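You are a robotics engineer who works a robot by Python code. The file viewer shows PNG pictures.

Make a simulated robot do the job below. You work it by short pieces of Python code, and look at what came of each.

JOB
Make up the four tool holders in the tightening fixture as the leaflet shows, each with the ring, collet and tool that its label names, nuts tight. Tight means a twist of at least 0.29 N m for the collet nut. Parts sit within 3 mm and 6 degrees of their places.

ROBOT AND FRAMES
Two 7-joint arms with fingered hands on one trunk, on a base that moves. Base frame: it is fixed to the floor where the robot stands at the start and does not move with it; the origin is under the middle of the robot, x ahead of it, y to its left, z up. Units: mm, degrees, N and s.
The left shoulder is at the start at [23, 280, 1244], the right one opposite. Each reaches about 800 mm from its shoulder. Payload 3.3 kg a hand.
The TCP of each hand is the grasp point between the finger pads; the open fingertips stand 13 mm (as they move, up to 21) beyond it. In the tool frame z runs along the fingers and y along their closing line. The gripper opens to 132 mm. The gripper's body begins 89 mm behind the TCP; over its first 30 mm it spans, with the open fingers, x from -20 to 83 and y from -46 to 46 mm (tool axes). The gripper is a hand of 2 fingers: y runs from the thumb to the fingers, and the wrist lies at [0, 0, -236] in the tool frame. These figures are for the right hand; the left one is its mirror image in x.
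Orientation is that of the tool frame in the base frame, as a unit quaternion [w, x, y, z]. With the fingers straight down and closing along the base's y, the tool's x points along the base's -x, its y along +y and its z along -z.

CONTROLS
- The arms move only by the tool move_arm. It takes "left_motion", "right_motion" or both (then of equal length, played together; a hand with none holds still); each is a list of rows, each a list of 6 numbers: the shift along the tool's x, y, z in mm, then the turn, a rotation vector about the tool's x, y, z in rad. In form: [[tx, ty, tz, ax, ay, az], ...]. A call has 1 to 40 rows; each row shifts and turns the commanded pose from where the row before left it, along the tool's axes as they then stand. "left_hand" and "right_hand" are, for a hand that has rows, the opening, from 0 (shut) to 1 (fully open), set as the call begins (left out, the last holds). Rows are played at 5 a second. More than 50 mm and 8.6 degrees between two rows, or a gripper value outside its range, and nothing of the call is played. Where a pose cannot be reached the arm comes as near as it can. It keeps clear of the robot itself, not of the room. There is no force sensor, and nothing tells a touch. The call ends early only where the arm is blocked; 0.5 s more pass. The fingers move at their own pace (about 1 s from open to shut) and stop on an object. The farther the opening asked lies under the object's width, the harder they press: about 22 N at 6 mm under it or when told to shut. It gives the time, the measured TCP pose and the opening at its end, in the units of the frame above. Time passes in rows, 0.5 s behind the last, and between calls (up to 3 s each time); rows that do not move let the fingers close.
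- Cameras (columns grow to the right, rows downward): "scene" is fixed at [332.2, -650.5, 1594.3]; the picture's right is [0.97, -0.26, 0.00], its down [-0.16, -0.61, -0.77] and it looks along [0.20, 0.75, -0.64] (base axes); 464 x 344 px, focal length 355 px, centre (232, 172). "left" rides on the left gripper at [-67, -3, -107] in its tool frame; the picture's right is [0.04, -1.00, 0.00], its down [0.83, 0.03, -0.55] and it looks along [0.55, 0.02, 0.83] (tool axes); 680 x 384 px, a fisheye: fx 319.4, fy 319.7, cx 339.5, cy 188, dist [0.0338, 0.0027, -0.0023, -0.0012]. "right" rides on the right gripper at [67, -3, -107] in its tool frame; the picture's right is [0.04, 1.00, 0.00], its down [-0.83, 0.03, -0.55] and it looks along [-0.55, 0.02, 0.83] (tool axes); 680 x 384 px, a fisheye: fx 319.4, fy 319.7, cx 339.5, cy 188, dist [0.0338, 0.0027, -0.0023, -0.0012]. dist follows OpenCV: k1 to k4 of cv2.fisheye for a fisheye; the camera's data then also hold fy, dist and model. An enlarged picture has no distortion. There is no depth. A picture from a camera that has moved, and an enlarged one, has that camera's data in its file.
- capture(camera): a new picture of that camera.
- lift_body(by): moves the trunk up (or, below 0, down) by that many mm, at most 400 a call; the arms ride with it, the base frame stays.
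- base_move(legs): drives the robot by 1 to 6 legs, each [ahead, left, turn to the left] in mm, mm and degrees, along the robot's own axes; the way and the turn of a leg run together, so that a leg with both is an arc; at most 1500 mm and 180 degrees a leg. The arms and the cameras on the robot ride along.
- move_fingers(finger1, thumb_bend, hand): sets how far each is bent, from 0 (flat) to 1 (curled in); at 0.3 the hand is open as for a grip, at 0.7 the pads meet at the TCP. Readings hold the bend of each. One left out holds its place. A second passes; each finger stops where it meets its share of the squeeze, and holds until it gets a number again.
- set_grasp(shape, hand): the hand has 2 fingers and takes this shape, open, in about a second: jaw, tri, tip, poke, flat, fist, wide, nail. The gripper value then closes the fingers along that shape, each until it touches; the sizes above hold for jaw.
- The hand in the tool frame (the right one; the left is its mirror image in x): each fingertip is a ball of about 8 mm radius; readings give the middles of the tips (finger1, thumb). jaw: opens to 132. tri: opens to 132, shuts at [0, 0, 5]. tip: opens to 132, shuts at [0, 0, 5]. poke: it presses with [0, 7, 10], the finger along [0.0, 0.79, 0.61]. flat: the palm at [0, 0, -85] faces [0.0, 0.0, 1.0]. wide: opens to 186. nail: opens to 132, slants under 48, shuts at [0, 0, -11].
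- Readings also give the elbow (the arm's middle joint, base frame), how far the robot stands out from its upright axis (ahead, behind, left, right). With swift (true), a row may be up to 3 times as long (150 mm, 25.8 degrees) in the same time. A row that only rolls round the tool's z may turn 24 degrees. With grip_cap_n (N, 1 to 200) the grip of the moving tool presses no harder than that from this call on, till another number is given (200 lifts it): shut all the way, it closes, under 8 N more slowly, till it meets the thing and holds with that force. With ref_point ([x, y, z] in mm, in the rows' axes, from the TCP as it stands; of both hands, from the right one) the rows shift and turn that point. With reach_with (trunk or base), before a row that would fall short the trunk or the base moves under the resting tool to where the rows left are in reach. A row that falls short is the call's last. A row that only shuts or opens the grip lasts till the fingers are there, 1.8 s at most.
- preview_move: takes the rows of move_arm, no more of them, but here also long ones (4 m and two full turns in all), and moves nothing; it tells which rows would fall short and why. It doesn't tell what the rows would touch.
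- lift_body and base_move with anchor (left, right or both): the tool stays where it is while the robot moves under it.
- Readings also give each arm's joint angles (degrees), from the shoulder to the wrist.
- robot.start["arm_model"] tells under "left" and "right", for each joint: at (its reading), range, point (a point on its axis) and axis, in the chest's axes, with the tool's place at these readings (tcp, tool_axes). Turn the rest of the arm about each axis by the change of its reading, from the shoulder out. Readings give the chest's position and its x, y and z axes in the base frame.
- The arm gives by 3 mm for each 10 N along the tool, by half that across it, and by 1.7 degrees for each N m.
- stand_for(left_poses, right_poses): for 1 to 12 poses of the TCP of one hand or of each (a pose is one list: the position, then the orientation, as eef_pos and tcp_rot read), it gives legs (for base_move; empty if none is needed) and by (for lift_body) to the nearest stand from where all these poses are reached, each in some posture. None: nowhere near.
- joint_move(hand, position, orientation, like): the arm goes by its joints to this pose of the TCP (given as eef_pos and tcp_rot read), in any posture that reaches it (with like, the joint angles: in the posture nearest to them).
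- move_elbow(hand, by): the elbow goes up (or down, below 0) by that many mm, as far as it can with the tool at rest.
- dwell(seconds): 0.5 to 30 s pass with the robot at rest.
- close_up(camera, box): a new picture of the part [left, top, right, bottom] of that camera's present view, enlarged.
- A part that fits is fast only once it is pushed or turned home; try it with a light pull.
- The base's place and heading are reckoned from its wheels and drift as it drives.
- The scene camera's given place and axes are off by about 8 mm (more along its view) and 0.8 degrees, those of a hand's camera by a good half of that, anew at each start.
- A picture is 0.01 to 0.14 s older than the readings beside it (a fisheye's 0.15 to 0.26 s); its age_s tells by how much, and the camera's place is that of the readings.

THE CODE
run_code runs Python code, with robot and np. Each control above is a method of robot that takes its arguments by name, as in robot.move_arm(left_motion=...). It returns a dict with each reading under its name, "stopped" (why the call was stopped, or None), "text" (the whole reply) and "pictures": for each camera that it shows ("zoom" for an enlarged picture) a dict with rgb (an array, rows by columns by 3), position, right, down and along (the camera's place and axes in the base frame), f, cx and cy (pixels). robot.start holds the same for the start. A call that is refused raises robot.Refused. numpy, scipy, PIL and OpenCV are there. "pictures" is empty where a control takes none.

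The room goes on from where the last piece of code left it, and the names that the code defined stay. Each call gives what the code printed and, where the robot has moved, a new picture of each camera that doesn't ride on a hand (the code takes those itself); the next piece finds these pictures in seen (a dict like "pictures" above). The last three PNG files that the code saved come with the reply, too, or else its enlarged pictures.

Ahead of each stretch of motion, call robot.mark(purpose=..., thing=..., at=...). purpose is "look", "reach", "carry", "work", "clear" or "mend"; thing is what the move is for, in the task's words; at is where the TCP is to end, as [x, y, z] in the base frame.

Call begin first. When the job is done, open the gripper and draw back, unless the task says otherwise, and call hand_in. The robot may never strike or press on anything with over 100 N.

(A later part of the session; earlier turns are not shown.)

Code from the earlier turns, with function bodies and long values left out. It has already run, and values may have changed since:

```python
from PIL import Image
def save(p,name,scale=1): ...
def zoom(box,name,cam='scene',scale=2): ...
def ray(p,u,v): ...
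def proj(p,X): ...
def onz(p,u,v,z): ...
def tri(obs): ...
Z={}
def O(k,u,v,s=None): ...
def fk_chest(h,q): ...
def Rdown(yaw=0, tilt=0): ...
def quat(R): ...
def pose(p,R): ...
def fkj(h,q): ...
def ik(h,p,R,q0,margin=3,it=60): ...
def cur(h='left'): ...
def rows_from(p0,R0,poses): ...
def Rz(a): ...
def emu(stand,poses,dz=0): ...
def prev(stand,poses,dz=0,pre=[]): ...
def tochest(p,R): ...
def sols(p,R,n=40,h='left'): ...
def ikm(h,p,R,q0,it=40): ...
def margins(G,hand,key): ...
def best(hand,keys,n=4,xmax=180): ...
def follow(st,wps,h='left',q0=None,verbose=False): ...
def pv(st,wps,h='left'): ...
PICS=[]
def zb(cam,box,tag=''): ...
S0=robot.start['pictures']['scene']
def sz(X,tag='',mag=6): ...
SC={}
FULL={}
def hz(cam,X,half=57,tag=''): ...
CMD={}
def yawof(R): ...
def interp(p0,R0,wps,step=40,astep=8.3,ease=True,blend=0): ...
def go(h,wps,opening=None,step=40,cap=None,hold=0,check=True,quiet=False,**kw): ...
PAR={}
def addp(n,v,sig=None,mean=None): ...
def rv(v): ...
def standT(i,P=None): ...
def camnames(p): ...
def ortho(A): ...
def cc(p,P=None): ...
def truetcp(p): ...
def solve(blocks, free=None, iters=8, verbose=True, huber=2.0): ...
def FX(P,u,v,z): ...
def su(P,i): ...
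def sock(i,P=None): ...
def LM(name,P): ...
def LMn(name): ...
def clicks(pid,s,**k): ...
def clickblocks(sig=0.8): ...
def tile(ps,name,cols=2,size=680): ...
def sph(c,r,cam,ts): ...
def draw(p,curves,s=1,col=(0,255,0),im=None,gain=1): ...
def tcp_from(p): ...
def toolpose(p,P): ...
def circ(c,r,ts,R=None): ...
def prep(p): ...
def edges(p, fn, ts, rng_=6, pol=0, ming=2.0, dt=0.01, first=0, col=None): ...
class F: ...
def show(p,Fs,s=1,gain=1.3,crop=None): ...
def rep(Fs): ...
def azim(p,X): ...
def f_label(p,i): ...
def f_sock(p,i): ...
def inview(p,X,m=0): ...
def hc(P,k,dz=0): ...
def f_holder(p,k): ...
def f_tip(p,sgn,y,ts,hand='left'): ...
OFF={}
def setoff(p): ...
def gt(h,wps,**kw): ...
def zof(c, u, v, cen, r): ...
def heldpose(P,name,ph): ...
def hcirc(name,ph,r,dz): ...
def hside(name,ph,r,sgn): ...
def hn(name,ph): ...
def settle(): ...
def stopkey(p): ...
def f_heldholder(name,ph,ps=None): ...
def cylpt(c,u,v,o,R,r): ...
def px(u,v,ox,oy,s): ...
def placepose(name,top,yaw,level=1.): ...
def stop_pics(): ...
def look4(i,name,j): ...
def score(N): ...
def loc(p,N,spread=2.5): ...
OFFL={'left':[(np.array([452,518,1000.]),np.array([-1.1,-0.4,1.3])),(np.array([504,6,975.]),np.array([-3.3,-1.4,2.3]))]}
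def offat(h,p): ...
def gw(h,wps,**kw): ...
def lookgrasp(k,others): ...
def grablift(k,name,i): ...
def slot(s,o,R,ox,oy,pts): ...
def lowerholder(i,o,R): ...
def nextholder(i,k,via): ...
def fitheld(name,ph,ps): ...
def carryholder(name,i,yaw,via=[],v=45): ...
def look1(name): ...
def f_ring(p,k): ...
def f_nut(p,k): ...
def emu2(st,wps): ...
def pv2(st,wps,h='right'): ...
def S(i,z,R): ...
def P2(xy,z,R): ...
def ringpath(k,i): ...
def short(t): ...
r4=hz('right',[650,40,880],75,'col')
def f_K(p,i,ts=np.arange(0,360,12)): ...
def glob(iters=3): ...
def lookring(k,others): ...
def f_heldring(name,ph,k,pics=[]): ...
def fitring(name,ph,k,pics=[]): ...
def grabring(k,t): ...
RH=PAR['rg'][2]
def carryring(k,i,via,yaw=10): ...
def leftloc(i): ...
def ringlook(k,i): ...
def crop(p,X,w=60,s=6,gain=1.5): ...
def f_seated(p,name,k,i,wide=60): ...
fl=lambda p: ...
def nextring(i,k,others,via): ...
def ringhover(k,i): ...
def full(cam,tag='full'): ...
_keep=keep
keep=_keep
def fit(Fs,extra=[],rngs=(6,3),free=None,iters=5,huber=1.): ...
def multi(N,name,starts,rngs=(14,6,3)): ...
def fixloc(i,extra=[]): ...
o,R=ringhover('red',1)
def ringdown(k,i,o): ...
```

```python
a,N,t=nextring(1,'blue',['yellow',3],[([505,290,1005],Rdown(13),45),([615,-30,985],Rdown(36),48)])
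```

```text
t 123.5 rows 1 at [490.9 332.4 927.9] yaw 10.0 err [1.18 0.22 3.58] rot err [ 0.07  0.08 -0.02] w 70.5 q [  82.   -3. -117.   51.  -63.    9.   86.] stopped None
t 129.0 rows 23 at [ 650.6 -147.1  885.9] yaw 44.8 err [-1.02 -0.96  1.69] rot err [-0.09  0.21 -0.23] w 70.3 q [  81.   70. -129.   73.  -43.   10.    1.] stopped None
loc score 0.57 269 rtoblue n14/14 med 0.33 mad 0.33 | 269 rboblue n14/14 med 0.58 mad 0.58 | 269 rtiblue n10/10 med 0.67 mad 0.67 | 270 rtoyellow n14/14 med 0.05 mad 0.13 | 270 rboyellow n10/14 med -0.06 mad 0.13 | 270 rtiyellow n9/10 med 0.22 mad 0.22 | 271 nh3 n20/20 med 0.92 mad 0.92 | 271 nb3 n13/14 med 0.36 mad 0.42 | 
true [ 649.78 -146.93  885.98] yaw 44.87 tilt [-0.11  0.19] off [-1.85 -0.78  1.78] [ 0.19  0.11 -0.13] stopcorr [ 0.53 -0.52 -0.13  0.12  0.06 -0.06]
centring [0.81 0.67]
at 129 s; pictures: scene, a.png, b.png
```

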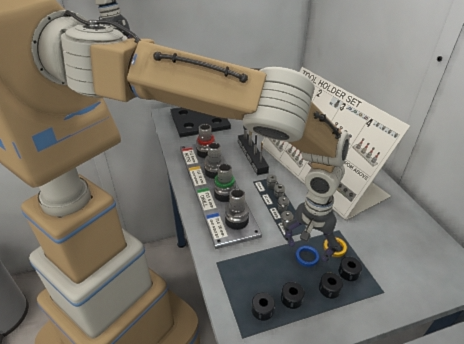

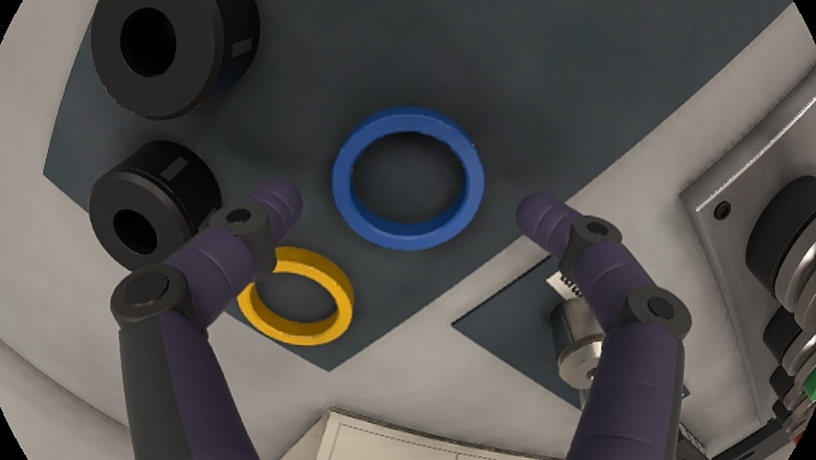

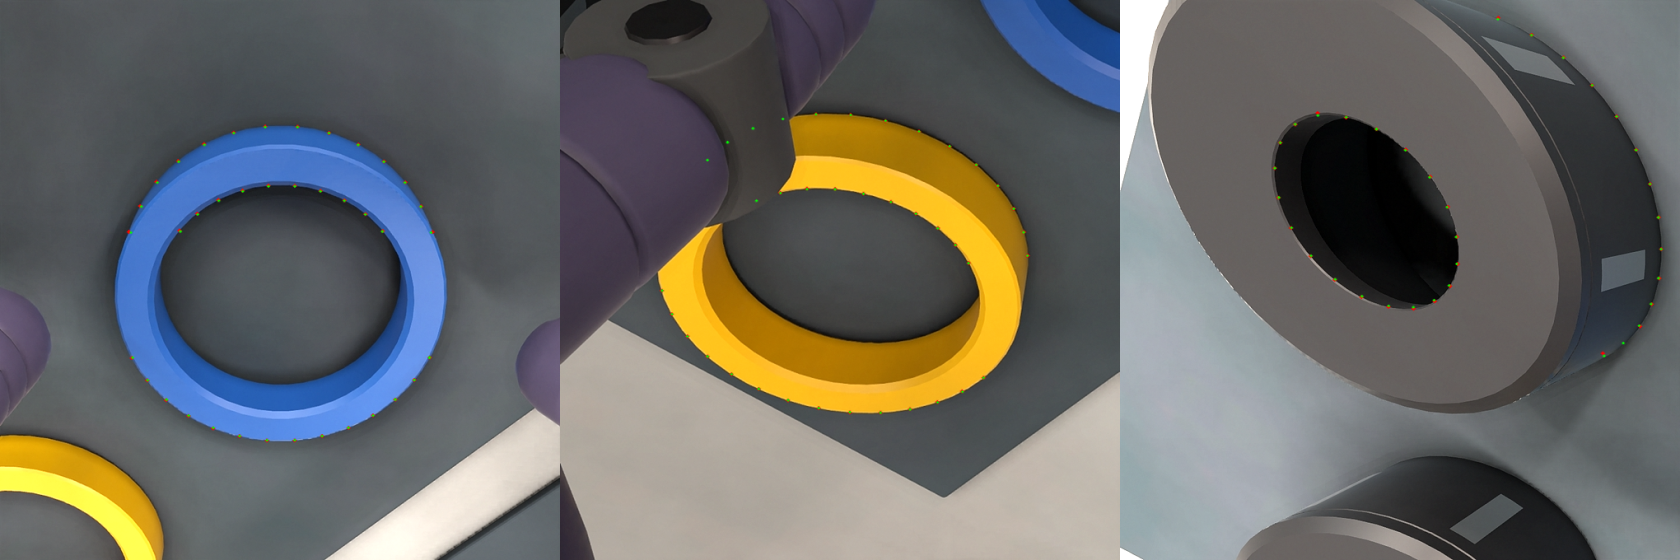

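```python
OFFL['right'].append((np.array([650,-147,885.]),OFF['right'][0].copy()))
def grabring(k,t):
    c0,Rc=CMD['right'];d=np.r_[PAR['R'+k]-t[:2],866.9-t[2]]
    go('right',[(c0+d,Rc,10)],hold=1)
    r=go('right',[],opening=0,cap=15,hold=3);print(r['right_fingertips'])
    p=full('right');a=hz('right',p['tcp'][0]+[0,0,-5],100,'held');camnames(a)
    addp('g'+k,[0,0,2.8,0,0],[3,3,3,8,8]);G,o,R=fitring('g'+k,a,k);Image.fromarray(show(a,G)).save('a.png');return a
a=grabring('blue',t)
carryring('blue',4,[([620,-115,965],Rdown(38),38),([560,-50,1005],Rdown(24),40)])
o,R=ringhover('blue',4)
```

```text
t 129.9 rows 4 at [ 650.9 -144.4  867.1] yaw 44.8 err [-1.53  1.07  1.98] rot err [ 0.02  0.26 -0.23] w 70.2 q [  76.   67. -128.   69.  -39.   11.    2.] stopped None
t 131.3 rows 3 at [ 650.9 -144.6  867.2] yaw 44.8 err [-1.53  0.87  2.08] rot err [ 0.02  0.26 -0.23] w 49.5 q [  76.   67. -128.   69.  -39.   11.    2.] stopped None
[[-0.2, 34.3, 4.7], [0.1, -31.2, 3.8]]
273 to n14/14 med -0.33 mad 0.33 | 273 bo n14/14 med -0.08 mad 0.20 | 273 ti n12/12 med 0.08 mad 0.26 | 273 bi n12/12 med 0.48 mad 0.48 | 
gblue [ 1.13  1.66  2.34  0.68 -0.18] top [ 648.06 -144.5   864.67] tilt [-0.47  0.34]
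t 135.0 rows 18 at [510.9   4.5 991.3] yaw 9.8 err [1.28 0.46 3.12] rot err [-0.2  -0.02 -0.24] w 48.8 q [  91.   69. -112.  126.  -72.  -12.   83.] stopped None
loc score 0.78 275 lab2 n32/32 med 0.03 mad 0.08 | 276 lab3 n31/32 med 0.10 mad 0.10 | 277 lab4 n19/32 med 0.10 mad 0.15 | 
true [508.64   4.39 991.23] yaw 9.95 tilt [-0.19  0.62] off [-0.97  0.34  3.05] [-0.02 -0.1  -0.05] stopcorr [-0.03 -0.42 -0.7   0.05 -0.   -0.07]
loc score 0.93 278 to n14/14 med -0.36 mad 0.36 | 278 bo n14/14 med -0.01 mad 0.33 | 278 ti n12/12 med 0.11 mad 0.34 | 278 bi n12/12 med 0.94 mad 0.94 | 
gblue [ 0.99  1.83  2.3   0.8  -0.39] top [507.35   6.04 988.94] tilt [-0.33  0.1 ]
[506.89   5.69 968.95]
at 135 s; pictures: scene, a.png, b.png
```

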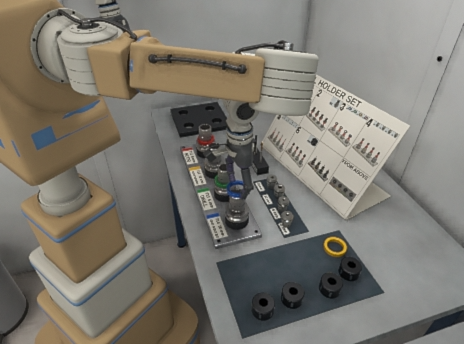

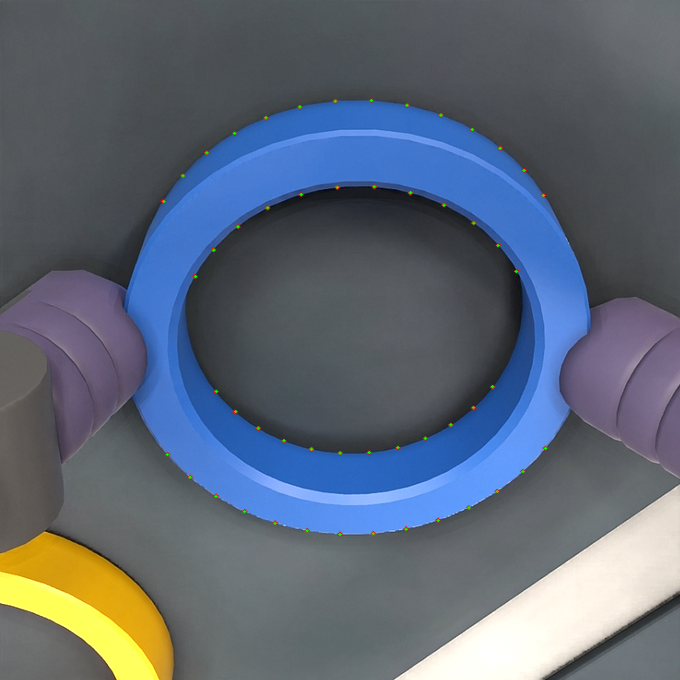

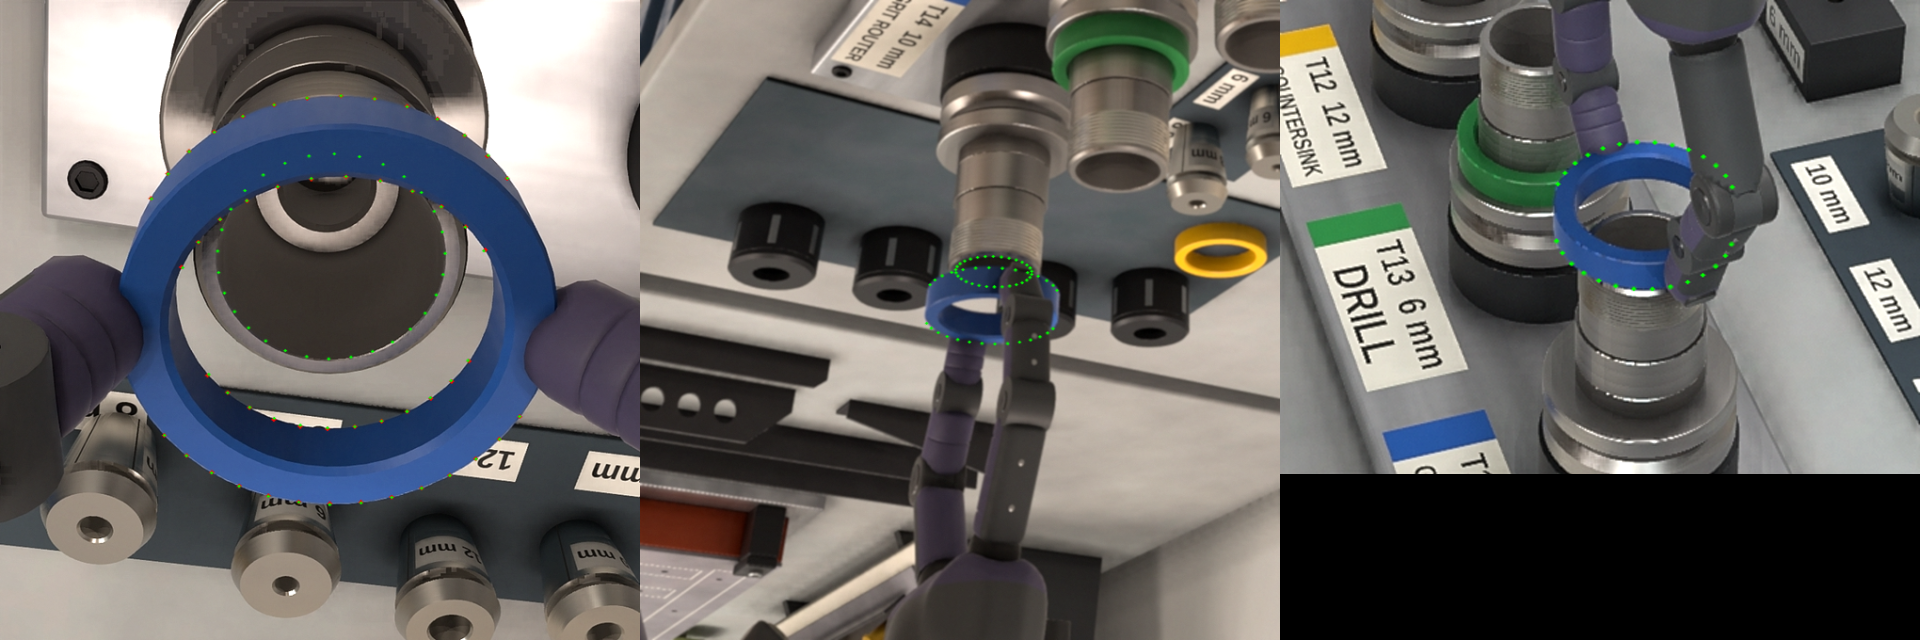

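```python
cq=hz('right',[650,30,885],110,'col')
ringdown('blue',4,o)
S0p=dict(S0);S0p['cam']='scene';S0p['stand']=0
c0_=cc(S0p);c1=cc(PICS[26])
print('top left',tri([(c0_,302,67),(c1,1020/1.5,182/1.5)]))
print('top right',tri([(c0_,409,126),(c1,950/1.5,487/1.5)]))
print('bottom left',onz(c0_,262,144,850),'bottom right',onz(c0_,346,219,850))
```

```text
d [-0.46 -0.35  0.  ]
t 138.3 rows 16 at [509.    3.5 928.9] yaw 9.9 err [-0.16 -0.19  5.62] rot err [-0.2  -0.03 -0.13] w 48.8 q [  80.   65. -114.  116.  -60.  -18.   75.] stopped None
loc score 0.75 286 lab2 n32/32 med 0.03 mad 0.04 | 287 lab3 n31/32 med -0.06 mad 0.10 | 288 lab4 n16/32 med 0.08 mad 0.18 | 
true [507.77   3.98 928.23] yaw 9.98 tilt [-0.29  0.62] off [-1.39  0.29  4.95] [-0.02 -0.01 -0.02] stopcorr [-0.11 -1.77  0.01  0.01 -0.02 -0.02]
loc score 0.91 
289 bo n16/16 med -0.04 mad 0.30 | 293 bo n11/16 med 0.47 mad 0.47 | 293 to n10/12 med 0.27 mad 0.27 | 294 bo n10/16 med 0.11 mad 0.16 | 294 to n6/12 med 0.50 mad 0.50 | 
[506.42   5.71 926.65  10.36]
top left (array([ 825.83,  391.44, 1113.53]), [np.float64(1.8502065615473309), np.float64(1.8502065615475085)])
top right (array([ 946.77,   -8.27, 1113.59]), [np.float64(0.6748367916405422), np.float64(0.6748367916403474)])
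bottom left [695.41 360.6  850.  ] bottom right [812.78 -47.66 850.  ]
at 138 s; pictures: scene, c.png
```

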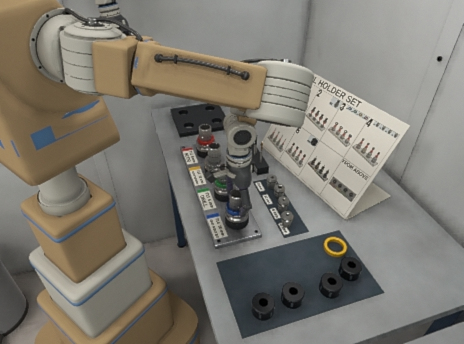

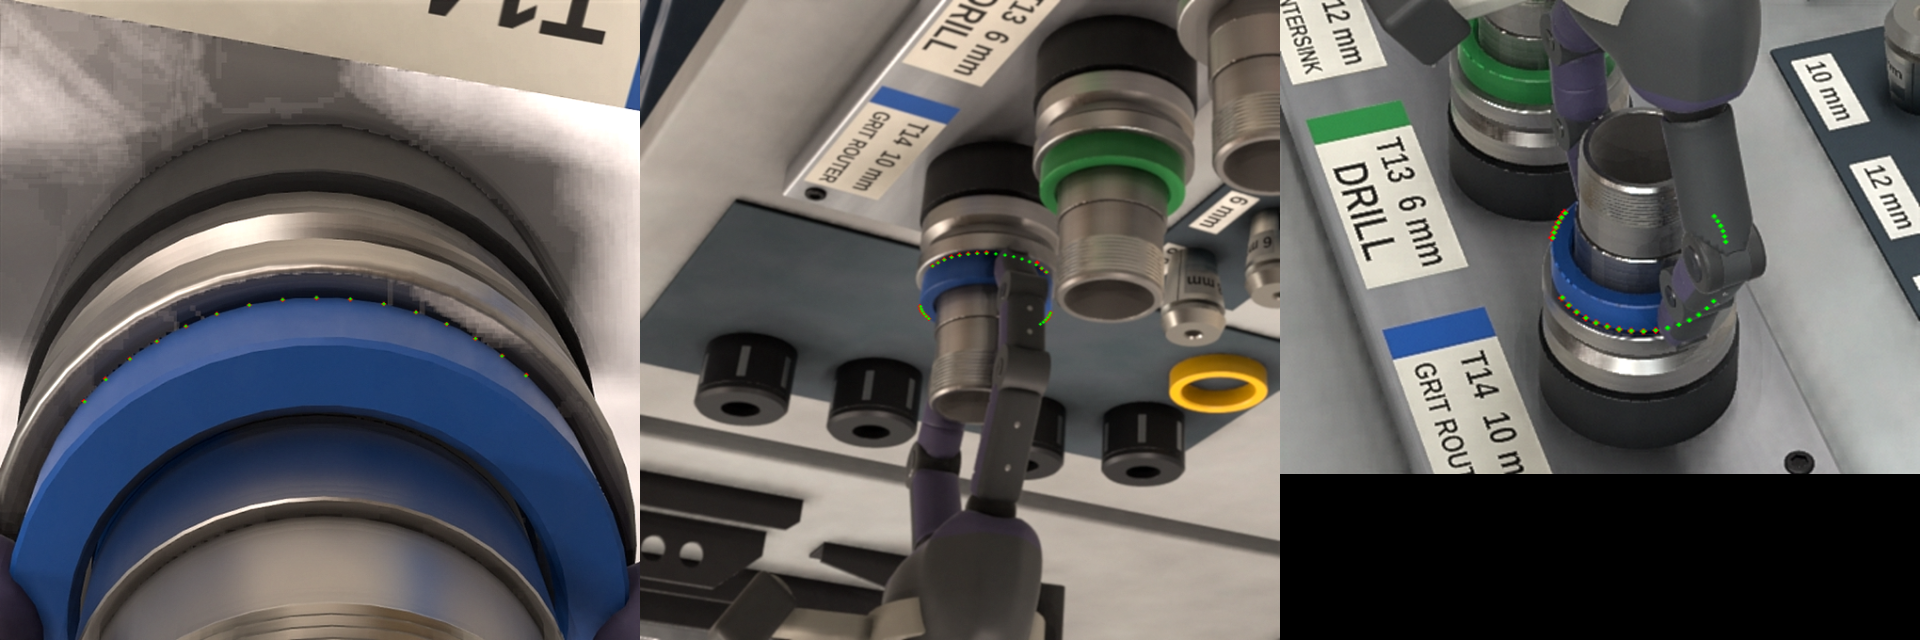

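```python
a,N,t=nextring(4,'yellow',[4,3],[([560,-25,1000],Rdown(19),45)])
```

```text
t 139.6 rows 1 at [509.5   3.1 926.4] yaw 9.8 err [ 0.34 -0.59  3.12] rot err [-0.2  -0.02 -0.24] w 70.2 q [  79.   65. -115.  116.  -60.  -19.   75.] stopped None
t 143.6 rows 17 at [ 734.1 -134.4  884.9] yaw 45.0 err [0.58 1.6  0.74] rot err [0.06 0.15 0.03] w 69.8 q [  67.   46. -130.   23.  -43.   40.   -6.] stopped None
loc score 0.35 296 rtoyellow n14/14 med 0.14 mad 0.14 | 296 rboyellow n14/14 med 0.30 mad 0.30 | 296 rtiyellow n10/10 med 0.24 mad 0.24 | 297 nh4 n16/20 med 0.34 mad 1.35 | 297 nb4 n3/14 med 0.24 mad 0.38 | 
true [ 734.16 -134.4   885.18] yaw 45.06 tilt [-0.25  0.2 ] off [0.64 1.6  1.03] [0.2  0.25 0.06] stopcorr [ 2.45 -0.81 -0.64  0.07  0.01 -0.05]
centring [-2.14 -2.02]
at 144 s; pictures: scene, a.png, b.png
```

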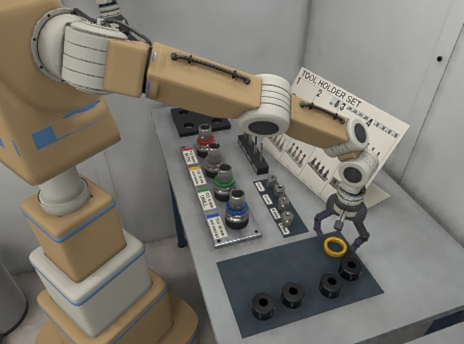

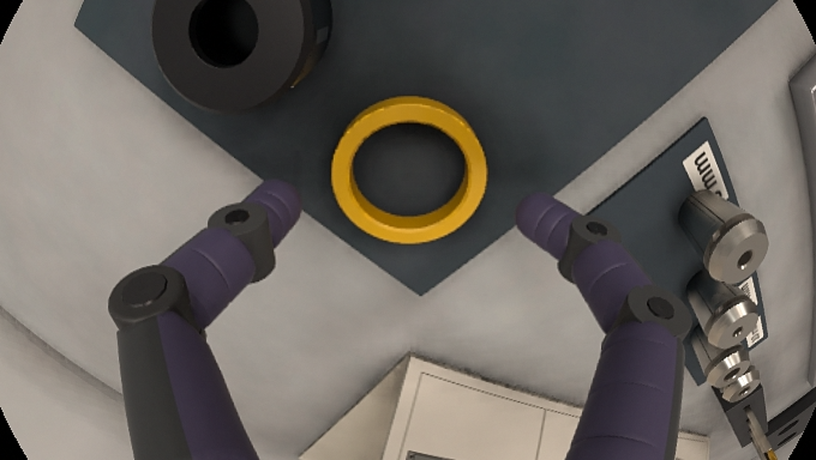

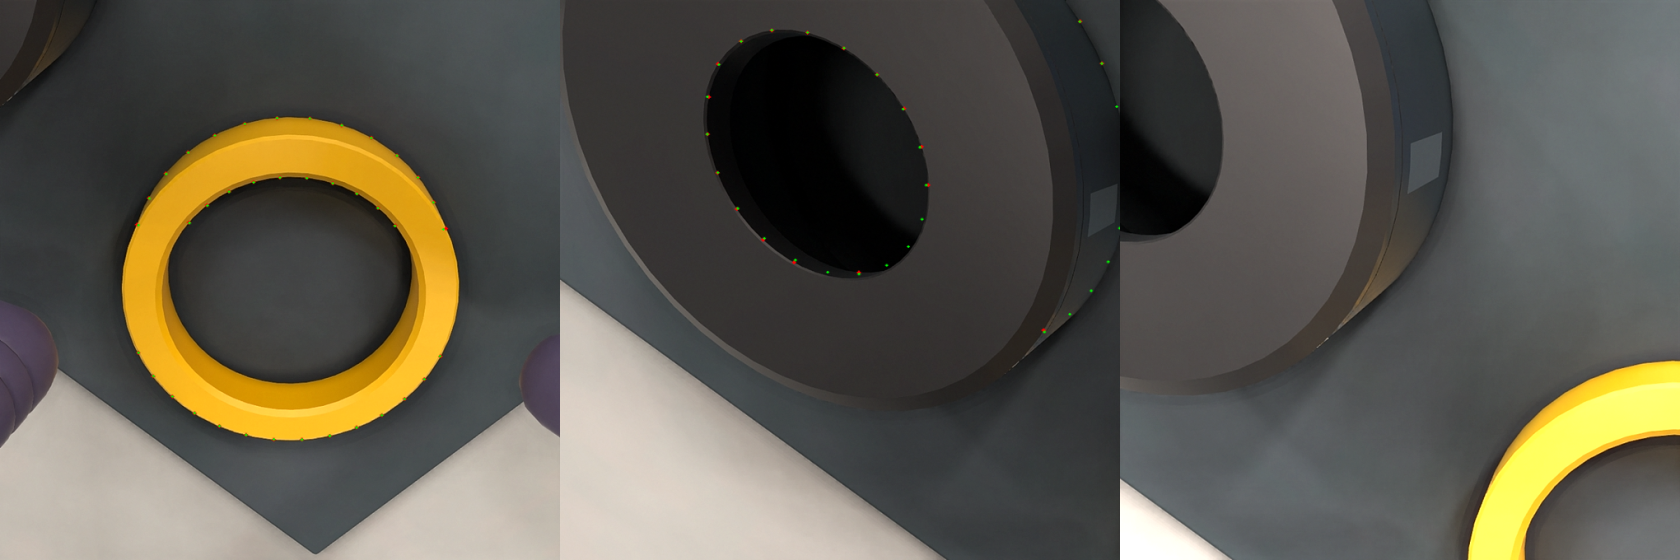

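```python
OFFL['right'].append((np.array([732,-137,885.]),OFF['right'][0].copy()))
a=grabring('yellow',t)
carryring('yellow',2,[([690,-90,955],Rdown(41),38),([580,75,1008],Rdown(25),45)])
o,R=ringhover('yellow',2)
```

```text
t 144.6 rows 4 at [ 730.7 -137.2  867.6] yaw 45.0 err [-0.68  0.81  1.73] rot err [-0.03  0.36  0.03] w 69.8 q [  63.   44. -134.   18.  -36.   44.   -1.] stopped None
t 146.4 rows 3 at [ 730.9 -137.1  867.6] yaw 45.0 err [-0.48  0.91  1.73] rot err [0.06 0.15 0.03] w 48.3 q [  63.   44. -134.   18.  -36.   44.   -1.] stopped None
[[0.3, 33.3, 5.0], [0.7, -31.9, 5.2]]
300 to n14/14 med -0.41 mad 0.41 | 300 bo n14/14 med 0.07 mad 0.31 | 300 ti n12/12 med 0.12 mad 0.28 | 300 bi n12/12 med 0.50 mad 0.50 | 
gyellow [-2.27  1.03  2.76  0.28  0.11] top [ 729.81 -134.76  865.34] tilt [0.12 0.17]
t 151.9 rows 23 at [493.7 223.8 990.5] yaw 9.9 err [1.27 0.71 2.18] rot err [ 0.16  0.21 -0.13] w 48.2 q [  92.   24. -112.   96.  -68.   -1.  100.] stopped None
loc score 0.74 302 lab1 n32/32 med -0.09 mad 0.09 | 303 lab2 n21/32 med -0.04 mad 0.09 | 304 lab3 n17/32 med 0.05 mad 0.14 | 305 lab4 n31/32 med -0.04 mad 0.06 | 
true [491.11 223.85 990.42] yaw 10.33 tilt [-0.12  0.58] off [-1.31  0.76  2.1 ] [0.29 0.17 0.33] stopcorr [ 1.06 -1.07 -1.48  0.11 -0.    0.44]
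loc score 0.91 306 to n14/14 med -0.42 mad 0.42 | 306 bo n14/14 med -0.06 mad 0.16 | 306 ti n12/12 med 0.10 mad 0.30 | 306 bi n12/12 med 0.59 mad 0.59 | 
gyellow [-2.38  1.23  3.18  0.19  0.2 ] top [493.23 225.52 987.25] tilt [ 0.27 -0.36]
[492.62 224.81 969.06]
at 152 s; pictures: scene, a.png, b.png
```

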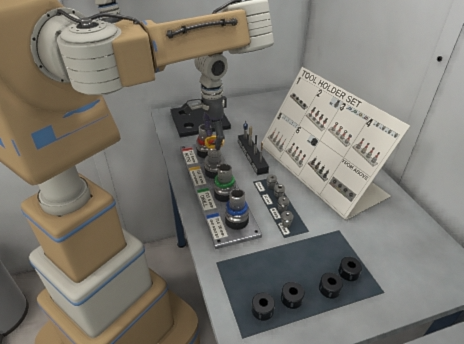

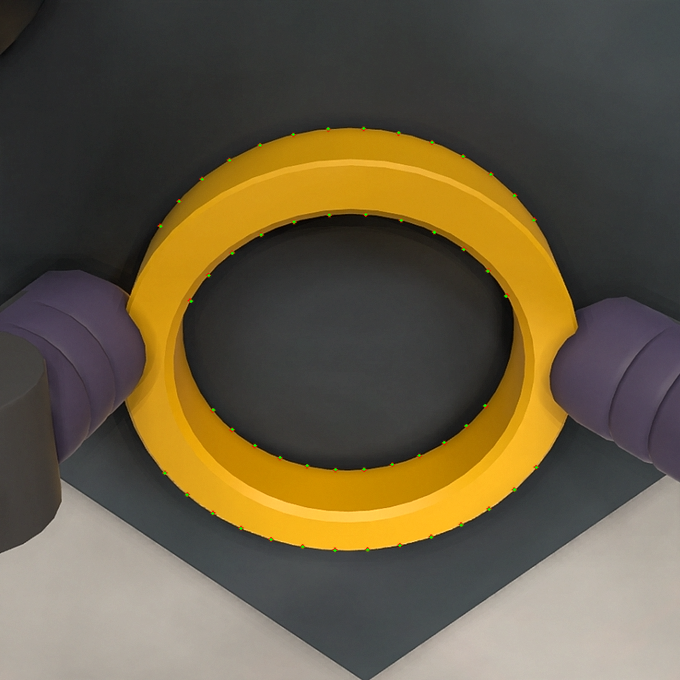

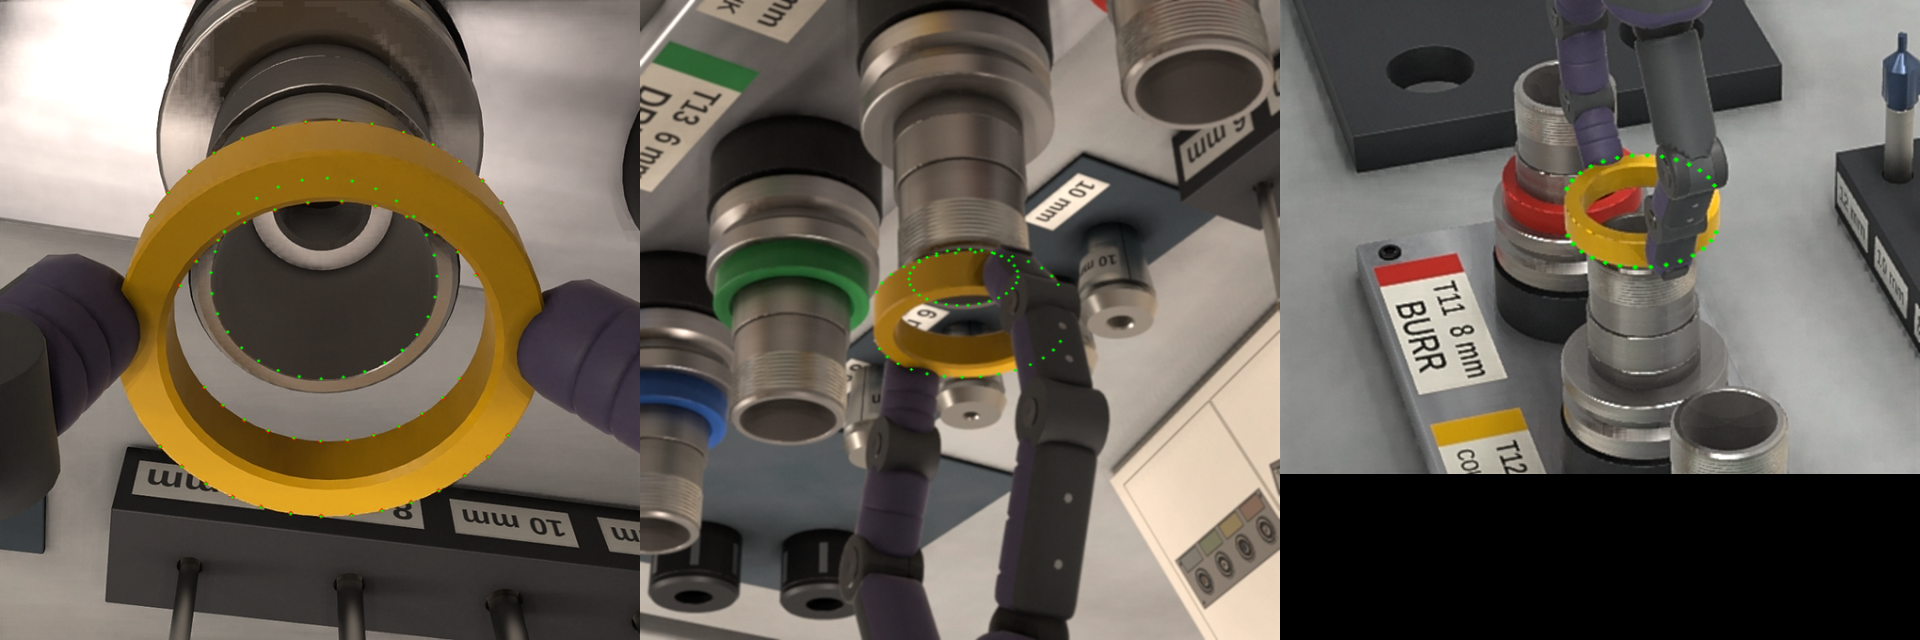

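```python
tq=hz('right',[640,290,910],110,'tools')
ringdown('yellow',2,o)
tile([cq,r4,SC['col'],tq],'b.png',2,800)
```

```text
d [-0.62 -0.71  0.  ]
t 154.9 rows 15 at [491.4 222.6 930. ] yaw 9.9 err [-0.41  0.22  4.88] rot err [ 0.05  0.09 -0.13] w 48.2 q [  84.   22. -115.   89.  -62.   -6.   96.] stopped None
loc score 0.72 314 lab1 n32/32 med 0.02 mad 0.07 | 315 lab2 n21/32 med 0.13 mad 0.14 | 316 lab3 n19/32 med -0.04 mad 0.14 | 317 lab4 n26/32 med -0.06 mad 0.18 | 
true [489.77 222.66 929.51] yaw 9.80 tilt [0.1  0.57] off [-2.04  0.28  4.39] [ 0.28 -0.04 -0.2 ] stopcorr [ 0.96  0.56 -0.35  0.13  0.02 -0.04]
loc score 0.91 
318 bo n16/16 med 0.03 mad 0.33 | 322 bo n9/16 med -0.09 mad 0.15 | 322 to n6/12 med 0.09 mad 0.31 | 323 bo n13/16 med 0.21 mad 0.21 | 323 to n6/12 med 0.31 mad 0.31 | 
[492.02 224.43 926.72  10.21]
at 155 s; pictures: scene, c.png, b.png
```

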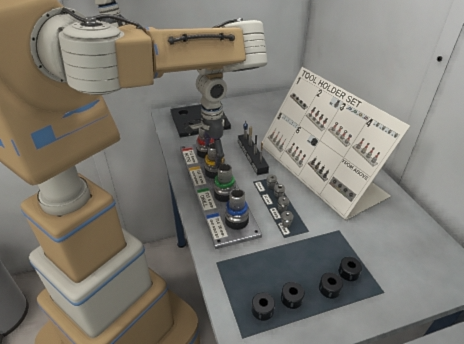

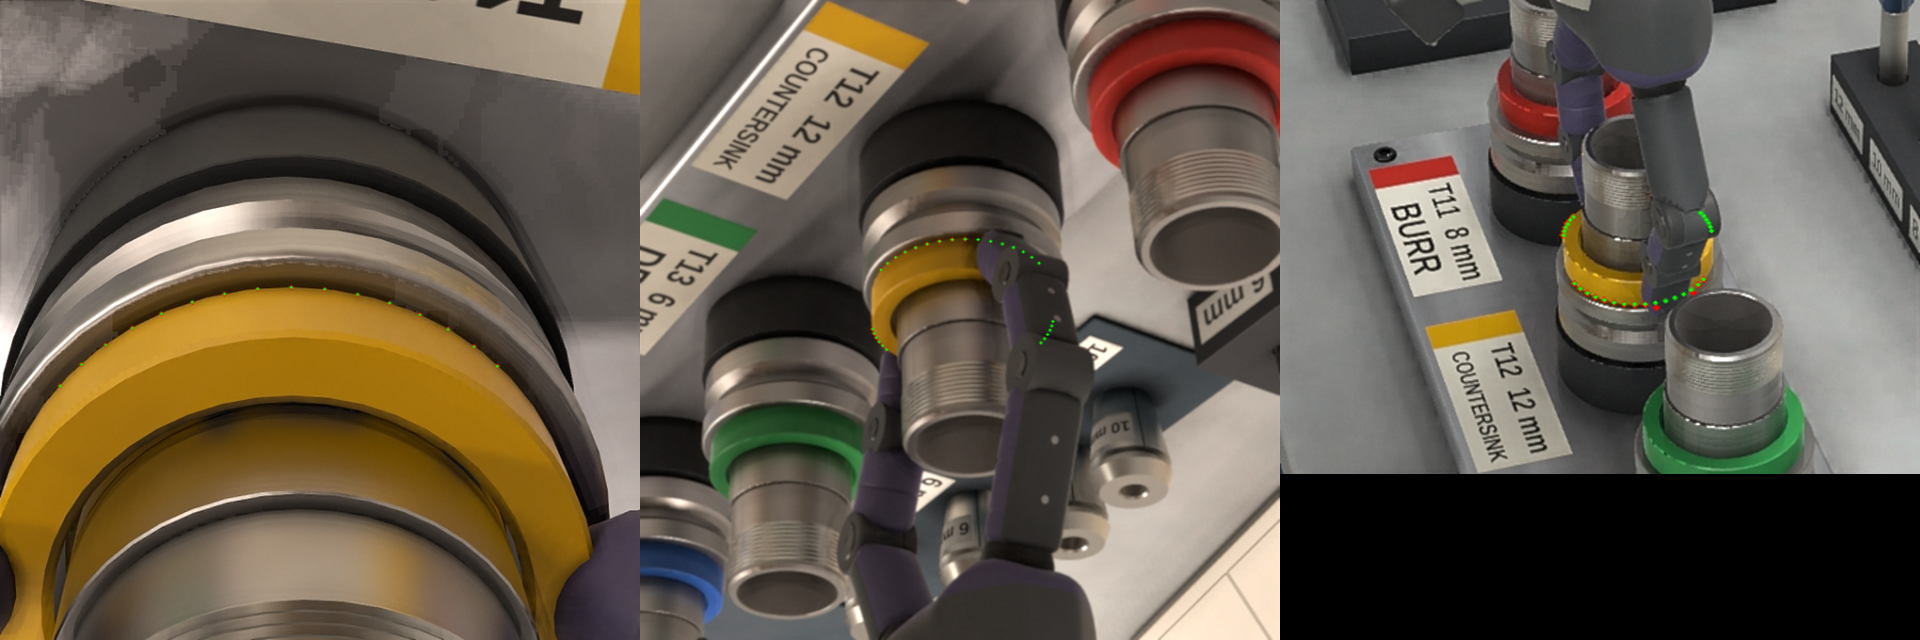

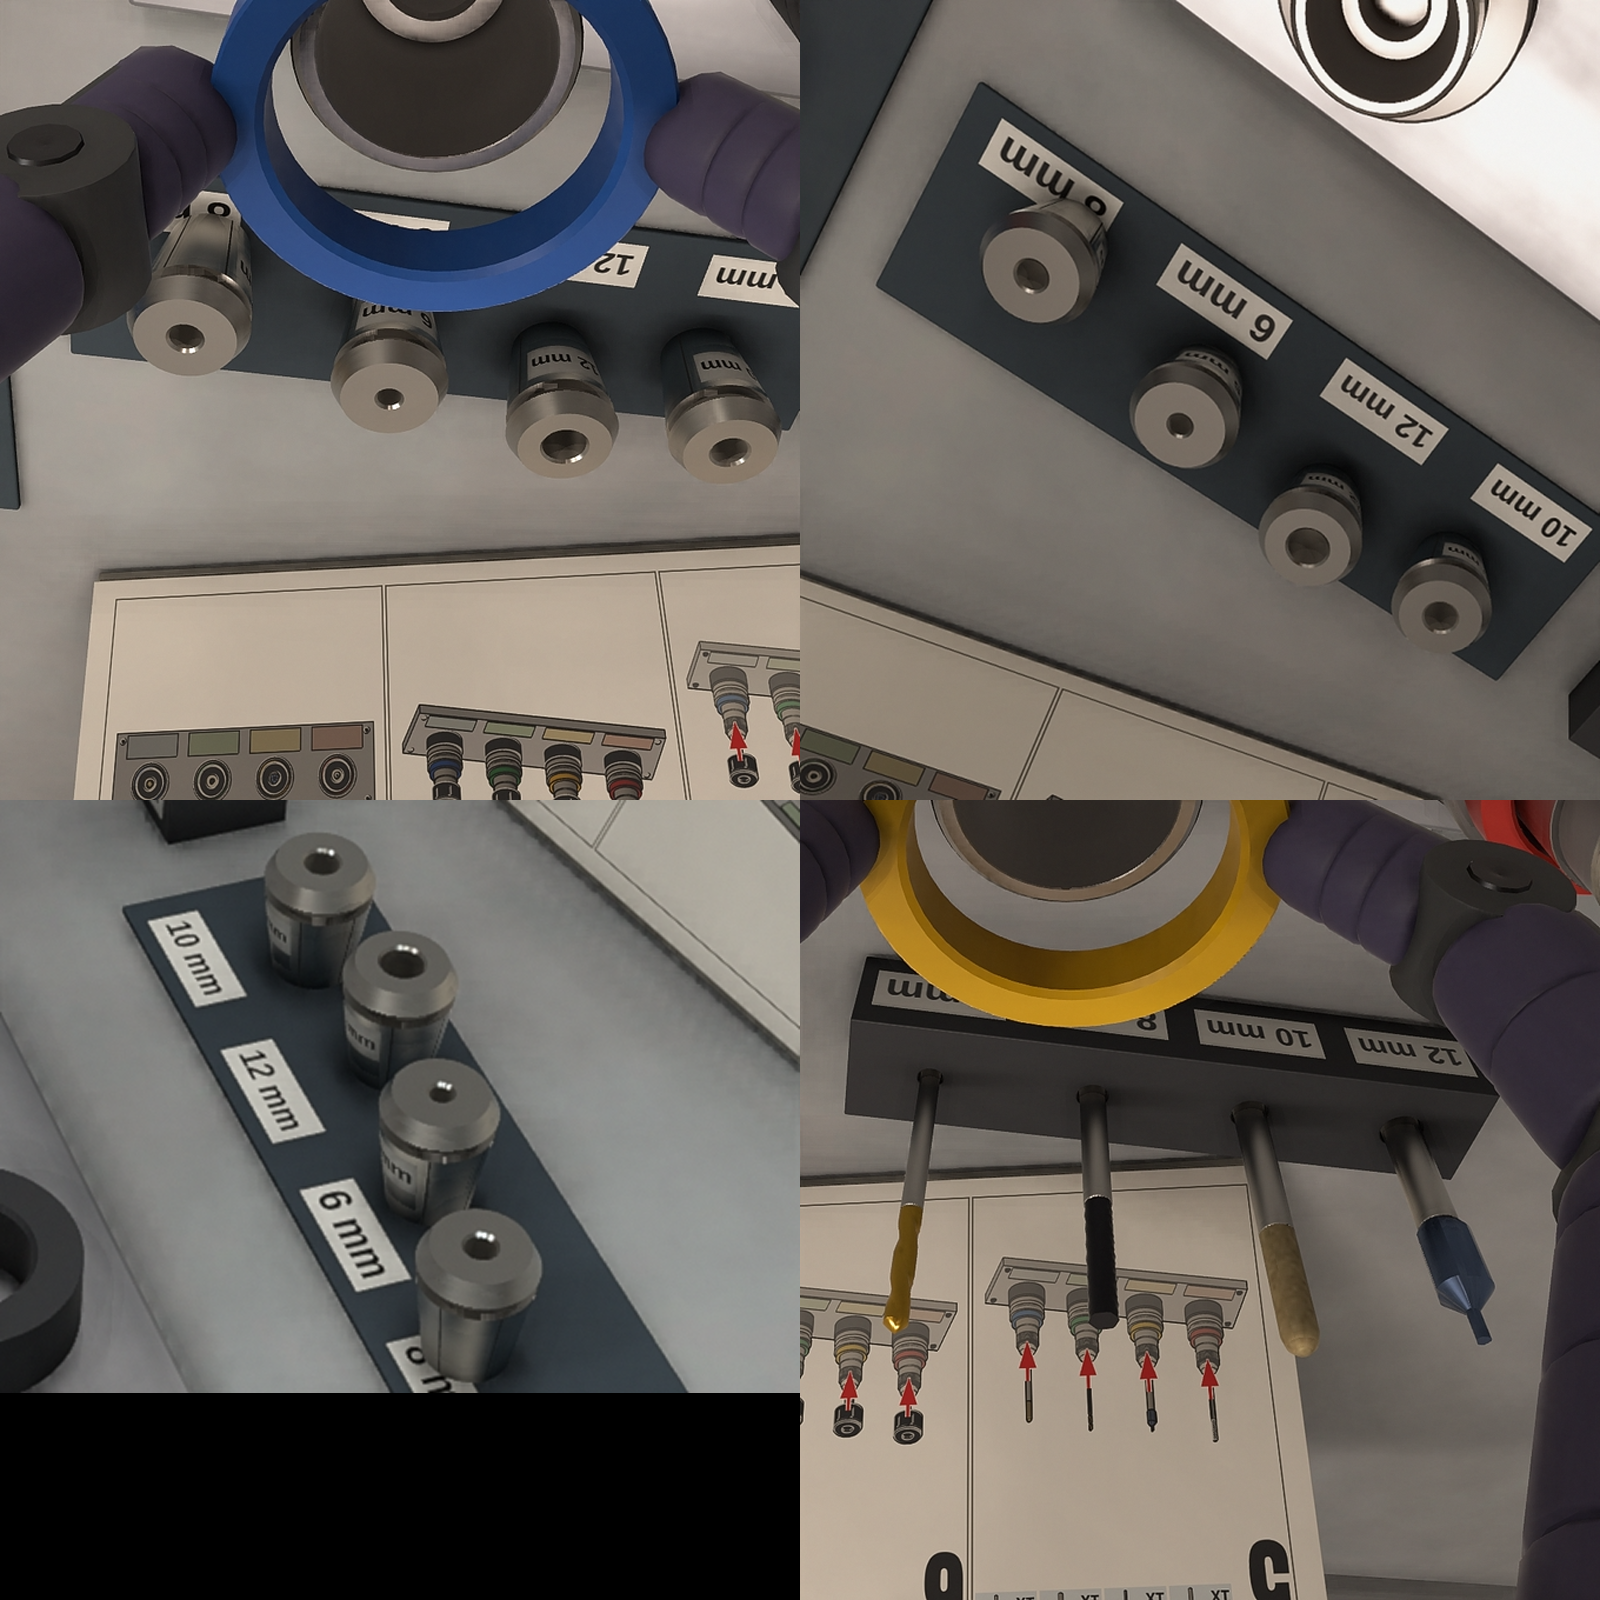

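```python
sc_=SC['col'];k1=800/680;k2=800/464
cl={8:[(cq,185,336,0,0,k1),(r4,1031,274,-800,0,k1),(sc_,482,1245,0,-800,k2)],6:[(cq,390,398,0,0,k1),(r4,1179,425,-800,0,k1),(sc_,445,1091,0,-800,k2)],12:[(cq,565,446,0,0,k1),(r4,1307,547,-800,0,k1),(sc_,401,963,0,-800,k2)],10:[(cq,731,451,0,0,k1),(r4,1438,616,-800,0,k1),(sc_,322,860,0,-800,k2)]}
for k,L in cl.items():
    X,e=tri([(cc(q),*px(u,v,ox_,oy_,s_)) for q,u,v,ox_,oy_,s_ in L]);print(k,X,np.round(e,1));addp('C%d'%k,X[:2]);addp('cb%d'%k,[k/2+.8])
addp('cg',[X[2],12.3,16.4,-7.])
def f_col(p,k):
    n=['C%d'%k,'cg','cb%d'%k];top=lambda P:np.r_[P['C%d'%k],P['cg'][0]];az=azim(p,top(PAR))
    return[F(p,n,lambda P,c,ts:circ(top(P),P['cg'][1],ts),np.arange(0,360,15),'ct%d'%k,ming=1.5),
           F(p,n,lambda P,c,ts:circ(top(P),P['cb%d'%k][0],ts),az+np.linspace(-80,80,12),'cb%d'%k,ming=2,pol=-1),
           F(p,n,lambda P,c,ts:circ(top(P)+[0,0,P['cg'][3]],P['cg'][2],ts),az+np.r_[np.linspace(-110,-80,4),np.linspace(80,110,4)],'ch%d'%k,ming=2)]
FC=[]
for p in(cq,r4,sc_,PICS[25]):
    for k in cl:FC+=f_col(p,k)
fit(FC,rngs=(5,3,2),free=lambda n:n[0]=='C' or n[:2] in('cg','cb'))
for n in PAR:
    if n[0]=='C' or n[:2] in('cg','cb'):print(n,PAR[n])
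X=np.r_[PAR['C8'],PAR['cg'][0]]
prof=[(12.3,0),(16.4,-6),(16.4,-8),(15.8,-12),(11.5,-40)]
ims=[]
for p,s_ in((sc_,6),(cq,3)):
    az=azim(p,X);im=draw(p,[circ(X+[0,0,z],r,az+np.arange(-90,91,10.)) for r,z in prof],s_,gain=1.6)
    u,v=(proj(cc(p),X-[0,0,15])[0]*s_).astype(int);ims.append(im[max(v-350,0):v+350,max(u-350,0):u+350])
p=Z['s_col'];az=azim(p,X);im=draw(p,[circ(X+[0,0,z],r,az+np.arange(-90,91,10.)) for r,z in prof],6,gain=1.6);u,v=(proj(cc(p),X-[0,0,15])[0]*6).astype(int);ims.append(im[v-350:v+350,u-350:u+350])
tile(ims,'a.png',3,680)
```

```text
8 [638.72 -29.02 893.15] [0.4 0.3 0.6]
6 [649.84  27.94 892.86] [0.4 0.5 0.8]
12 [657.05  80.57 893.23] [0.1 0.2 0.2]
10 [649.2  127.53 893.79] [0.7 0.5 0.5]
C8 [638.75 -28.95]
cb8 [4.98]
C6 [649.07  27.72]
cb6 [3.91]
C12 [657.16  80.57]
cb12 [6.93]
C10 [649.39 127.83]
cb10 [5.79]
cg [893.41  13.46  16.42  -6.07]
at 155 s; pictures: none, as the robot has not moved
```

View /workdir/runs/start0/a.png

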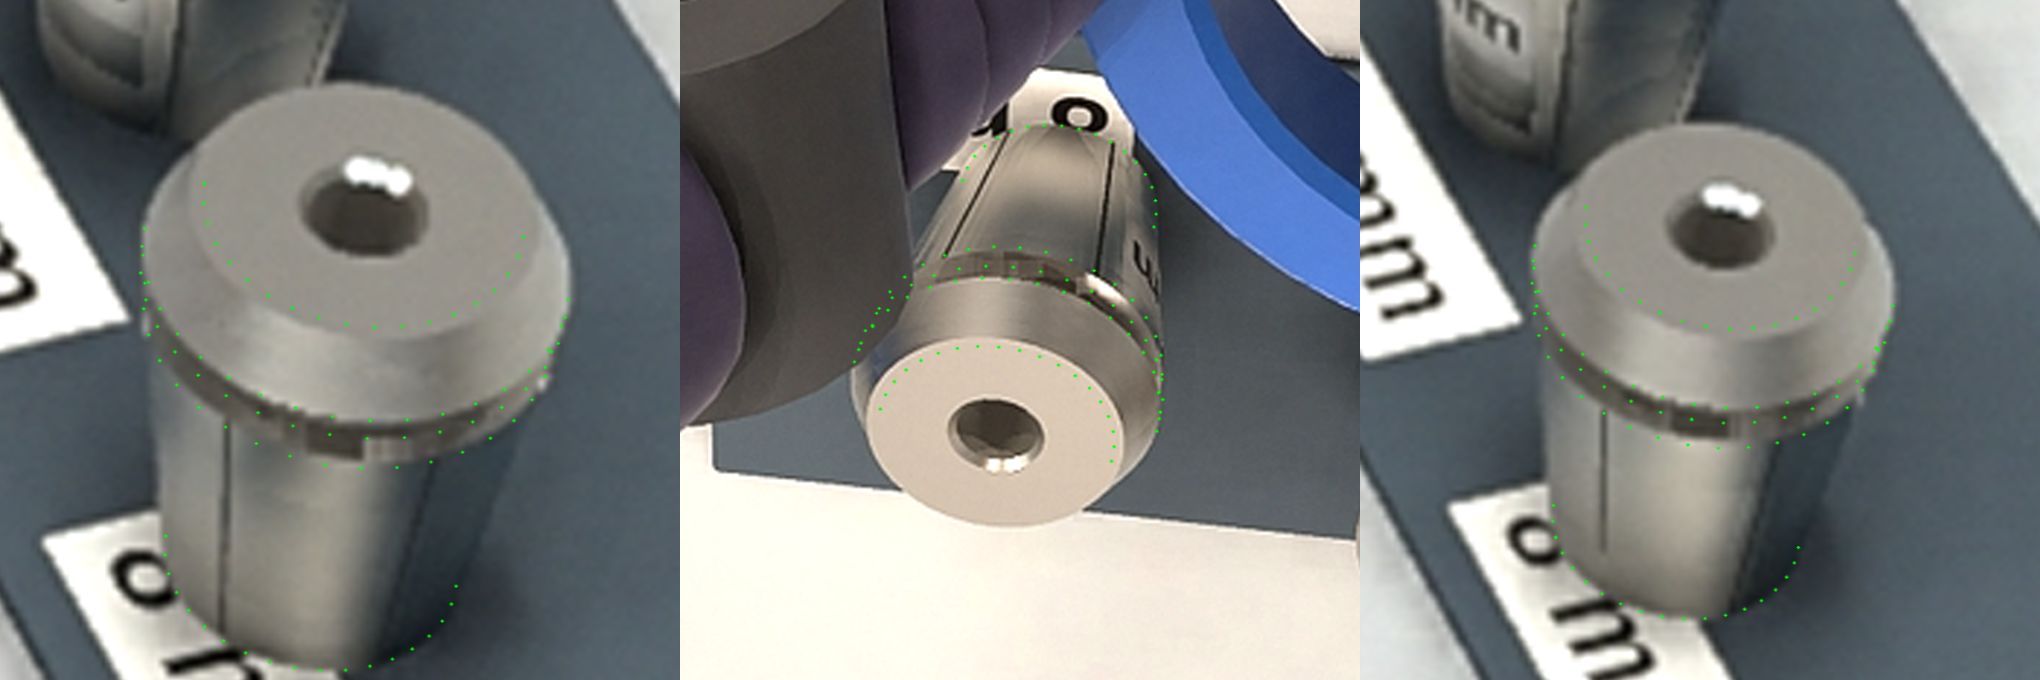

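```python
Y55=Rdown(55)
def lookcol(k,others):
    p=full('right');X=np.r_[PAR['C%d'%k],PAR['cg'][0]];a=hz('right',X,80,'c');N=f_col(a,k)[:2];ps=[a]
    for o_ in others:
        b=hz('right',np.r_[PAR['C%d'%o_],PAR['cg'][0]],70,'c');N+=f_col(b,o_)[:2];ps.append(b)
    loc(a,N);rep(N);t,R=setoff(a);print('centring',PAR['C%d'%k]-t[:2],'in tool',R.T@(X-t));save(p,'a.png',1.2);tile([show(q,N) for q in ps],'b.png',3,560)
    OFFL['right'].append((p['cmd'][0].copy(),OFF['right'][0].copy()));return a,N,t
robot.mark(purpose='clear',thing='yellow ring',at=[*sock(2)[:2],995])
go('right',[],opening=0.53,hold=1)
g=PAR['C10'];robot.mark(purpose='reach',thing='10 mm collet',at=[*g,890]);Rc=CMD['right'][1]
gw('right',[([*PAR['K2'][:2],992],Rc,30)])
gw('right',[([545,190,1000],Rdown(22),45),([g[0]-8,g[1]+3,945],Y55,45),([*g,900],Y55,20)],opening=0.36,hold=4)
a,N,t=lookcol(10,[12])
```

```text
t 155.9 rows 1 at [490.8 222.1 927.1] yaw 9.9 err [-1.01 -0.28  1.98] rot err [ 0.16  0.21 -0.13] w 70.7 q [  84.   22. -115.   89.  -62.   -6.   95.] stopped None
t 157.2 rows 4 at [492.6 224.7 992.9] yaw 9.9 err [-1.55  0.47  2.95] rot err [ 0.16  0.21 -0.13] w 70.1 q [  93.   24. -112.   97.  -68.   -0.  101.] stopped None
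t 160.0 rows 13 at [651.7 128.  900.2] yaw 54.8 err [1.09 0.56 2.16] rot err [-0.    0.26 -0.23] w 47.5 q [  82.   31. -125.   59.  -52.   13.   18.] stopped None
loc score 0.50 325 ct10 n21/24 med 0.07 mad 0.22 | 325 cb10 n8/12 med -1.17 mad 1.17 | 326 ct12 n22/24 med -0.18 mad 0.31 | 326 cb12 n12/12 med 1.51 mad 1.51 | 
true [649.13 127.78 899.94] yaw 54.91 tilt [-0.34  0.02] off [-1.47  0.33  1.9 ] [ 0.02  0.34 -0.09] stopcorr [-0.38  0.38 -0.32  0.05  0.   -0.03]
centring [0.25 0.06] in tool [-0.21 -0.21  6.53]
at 160 s; pictures: scene, a.png, b.png
```

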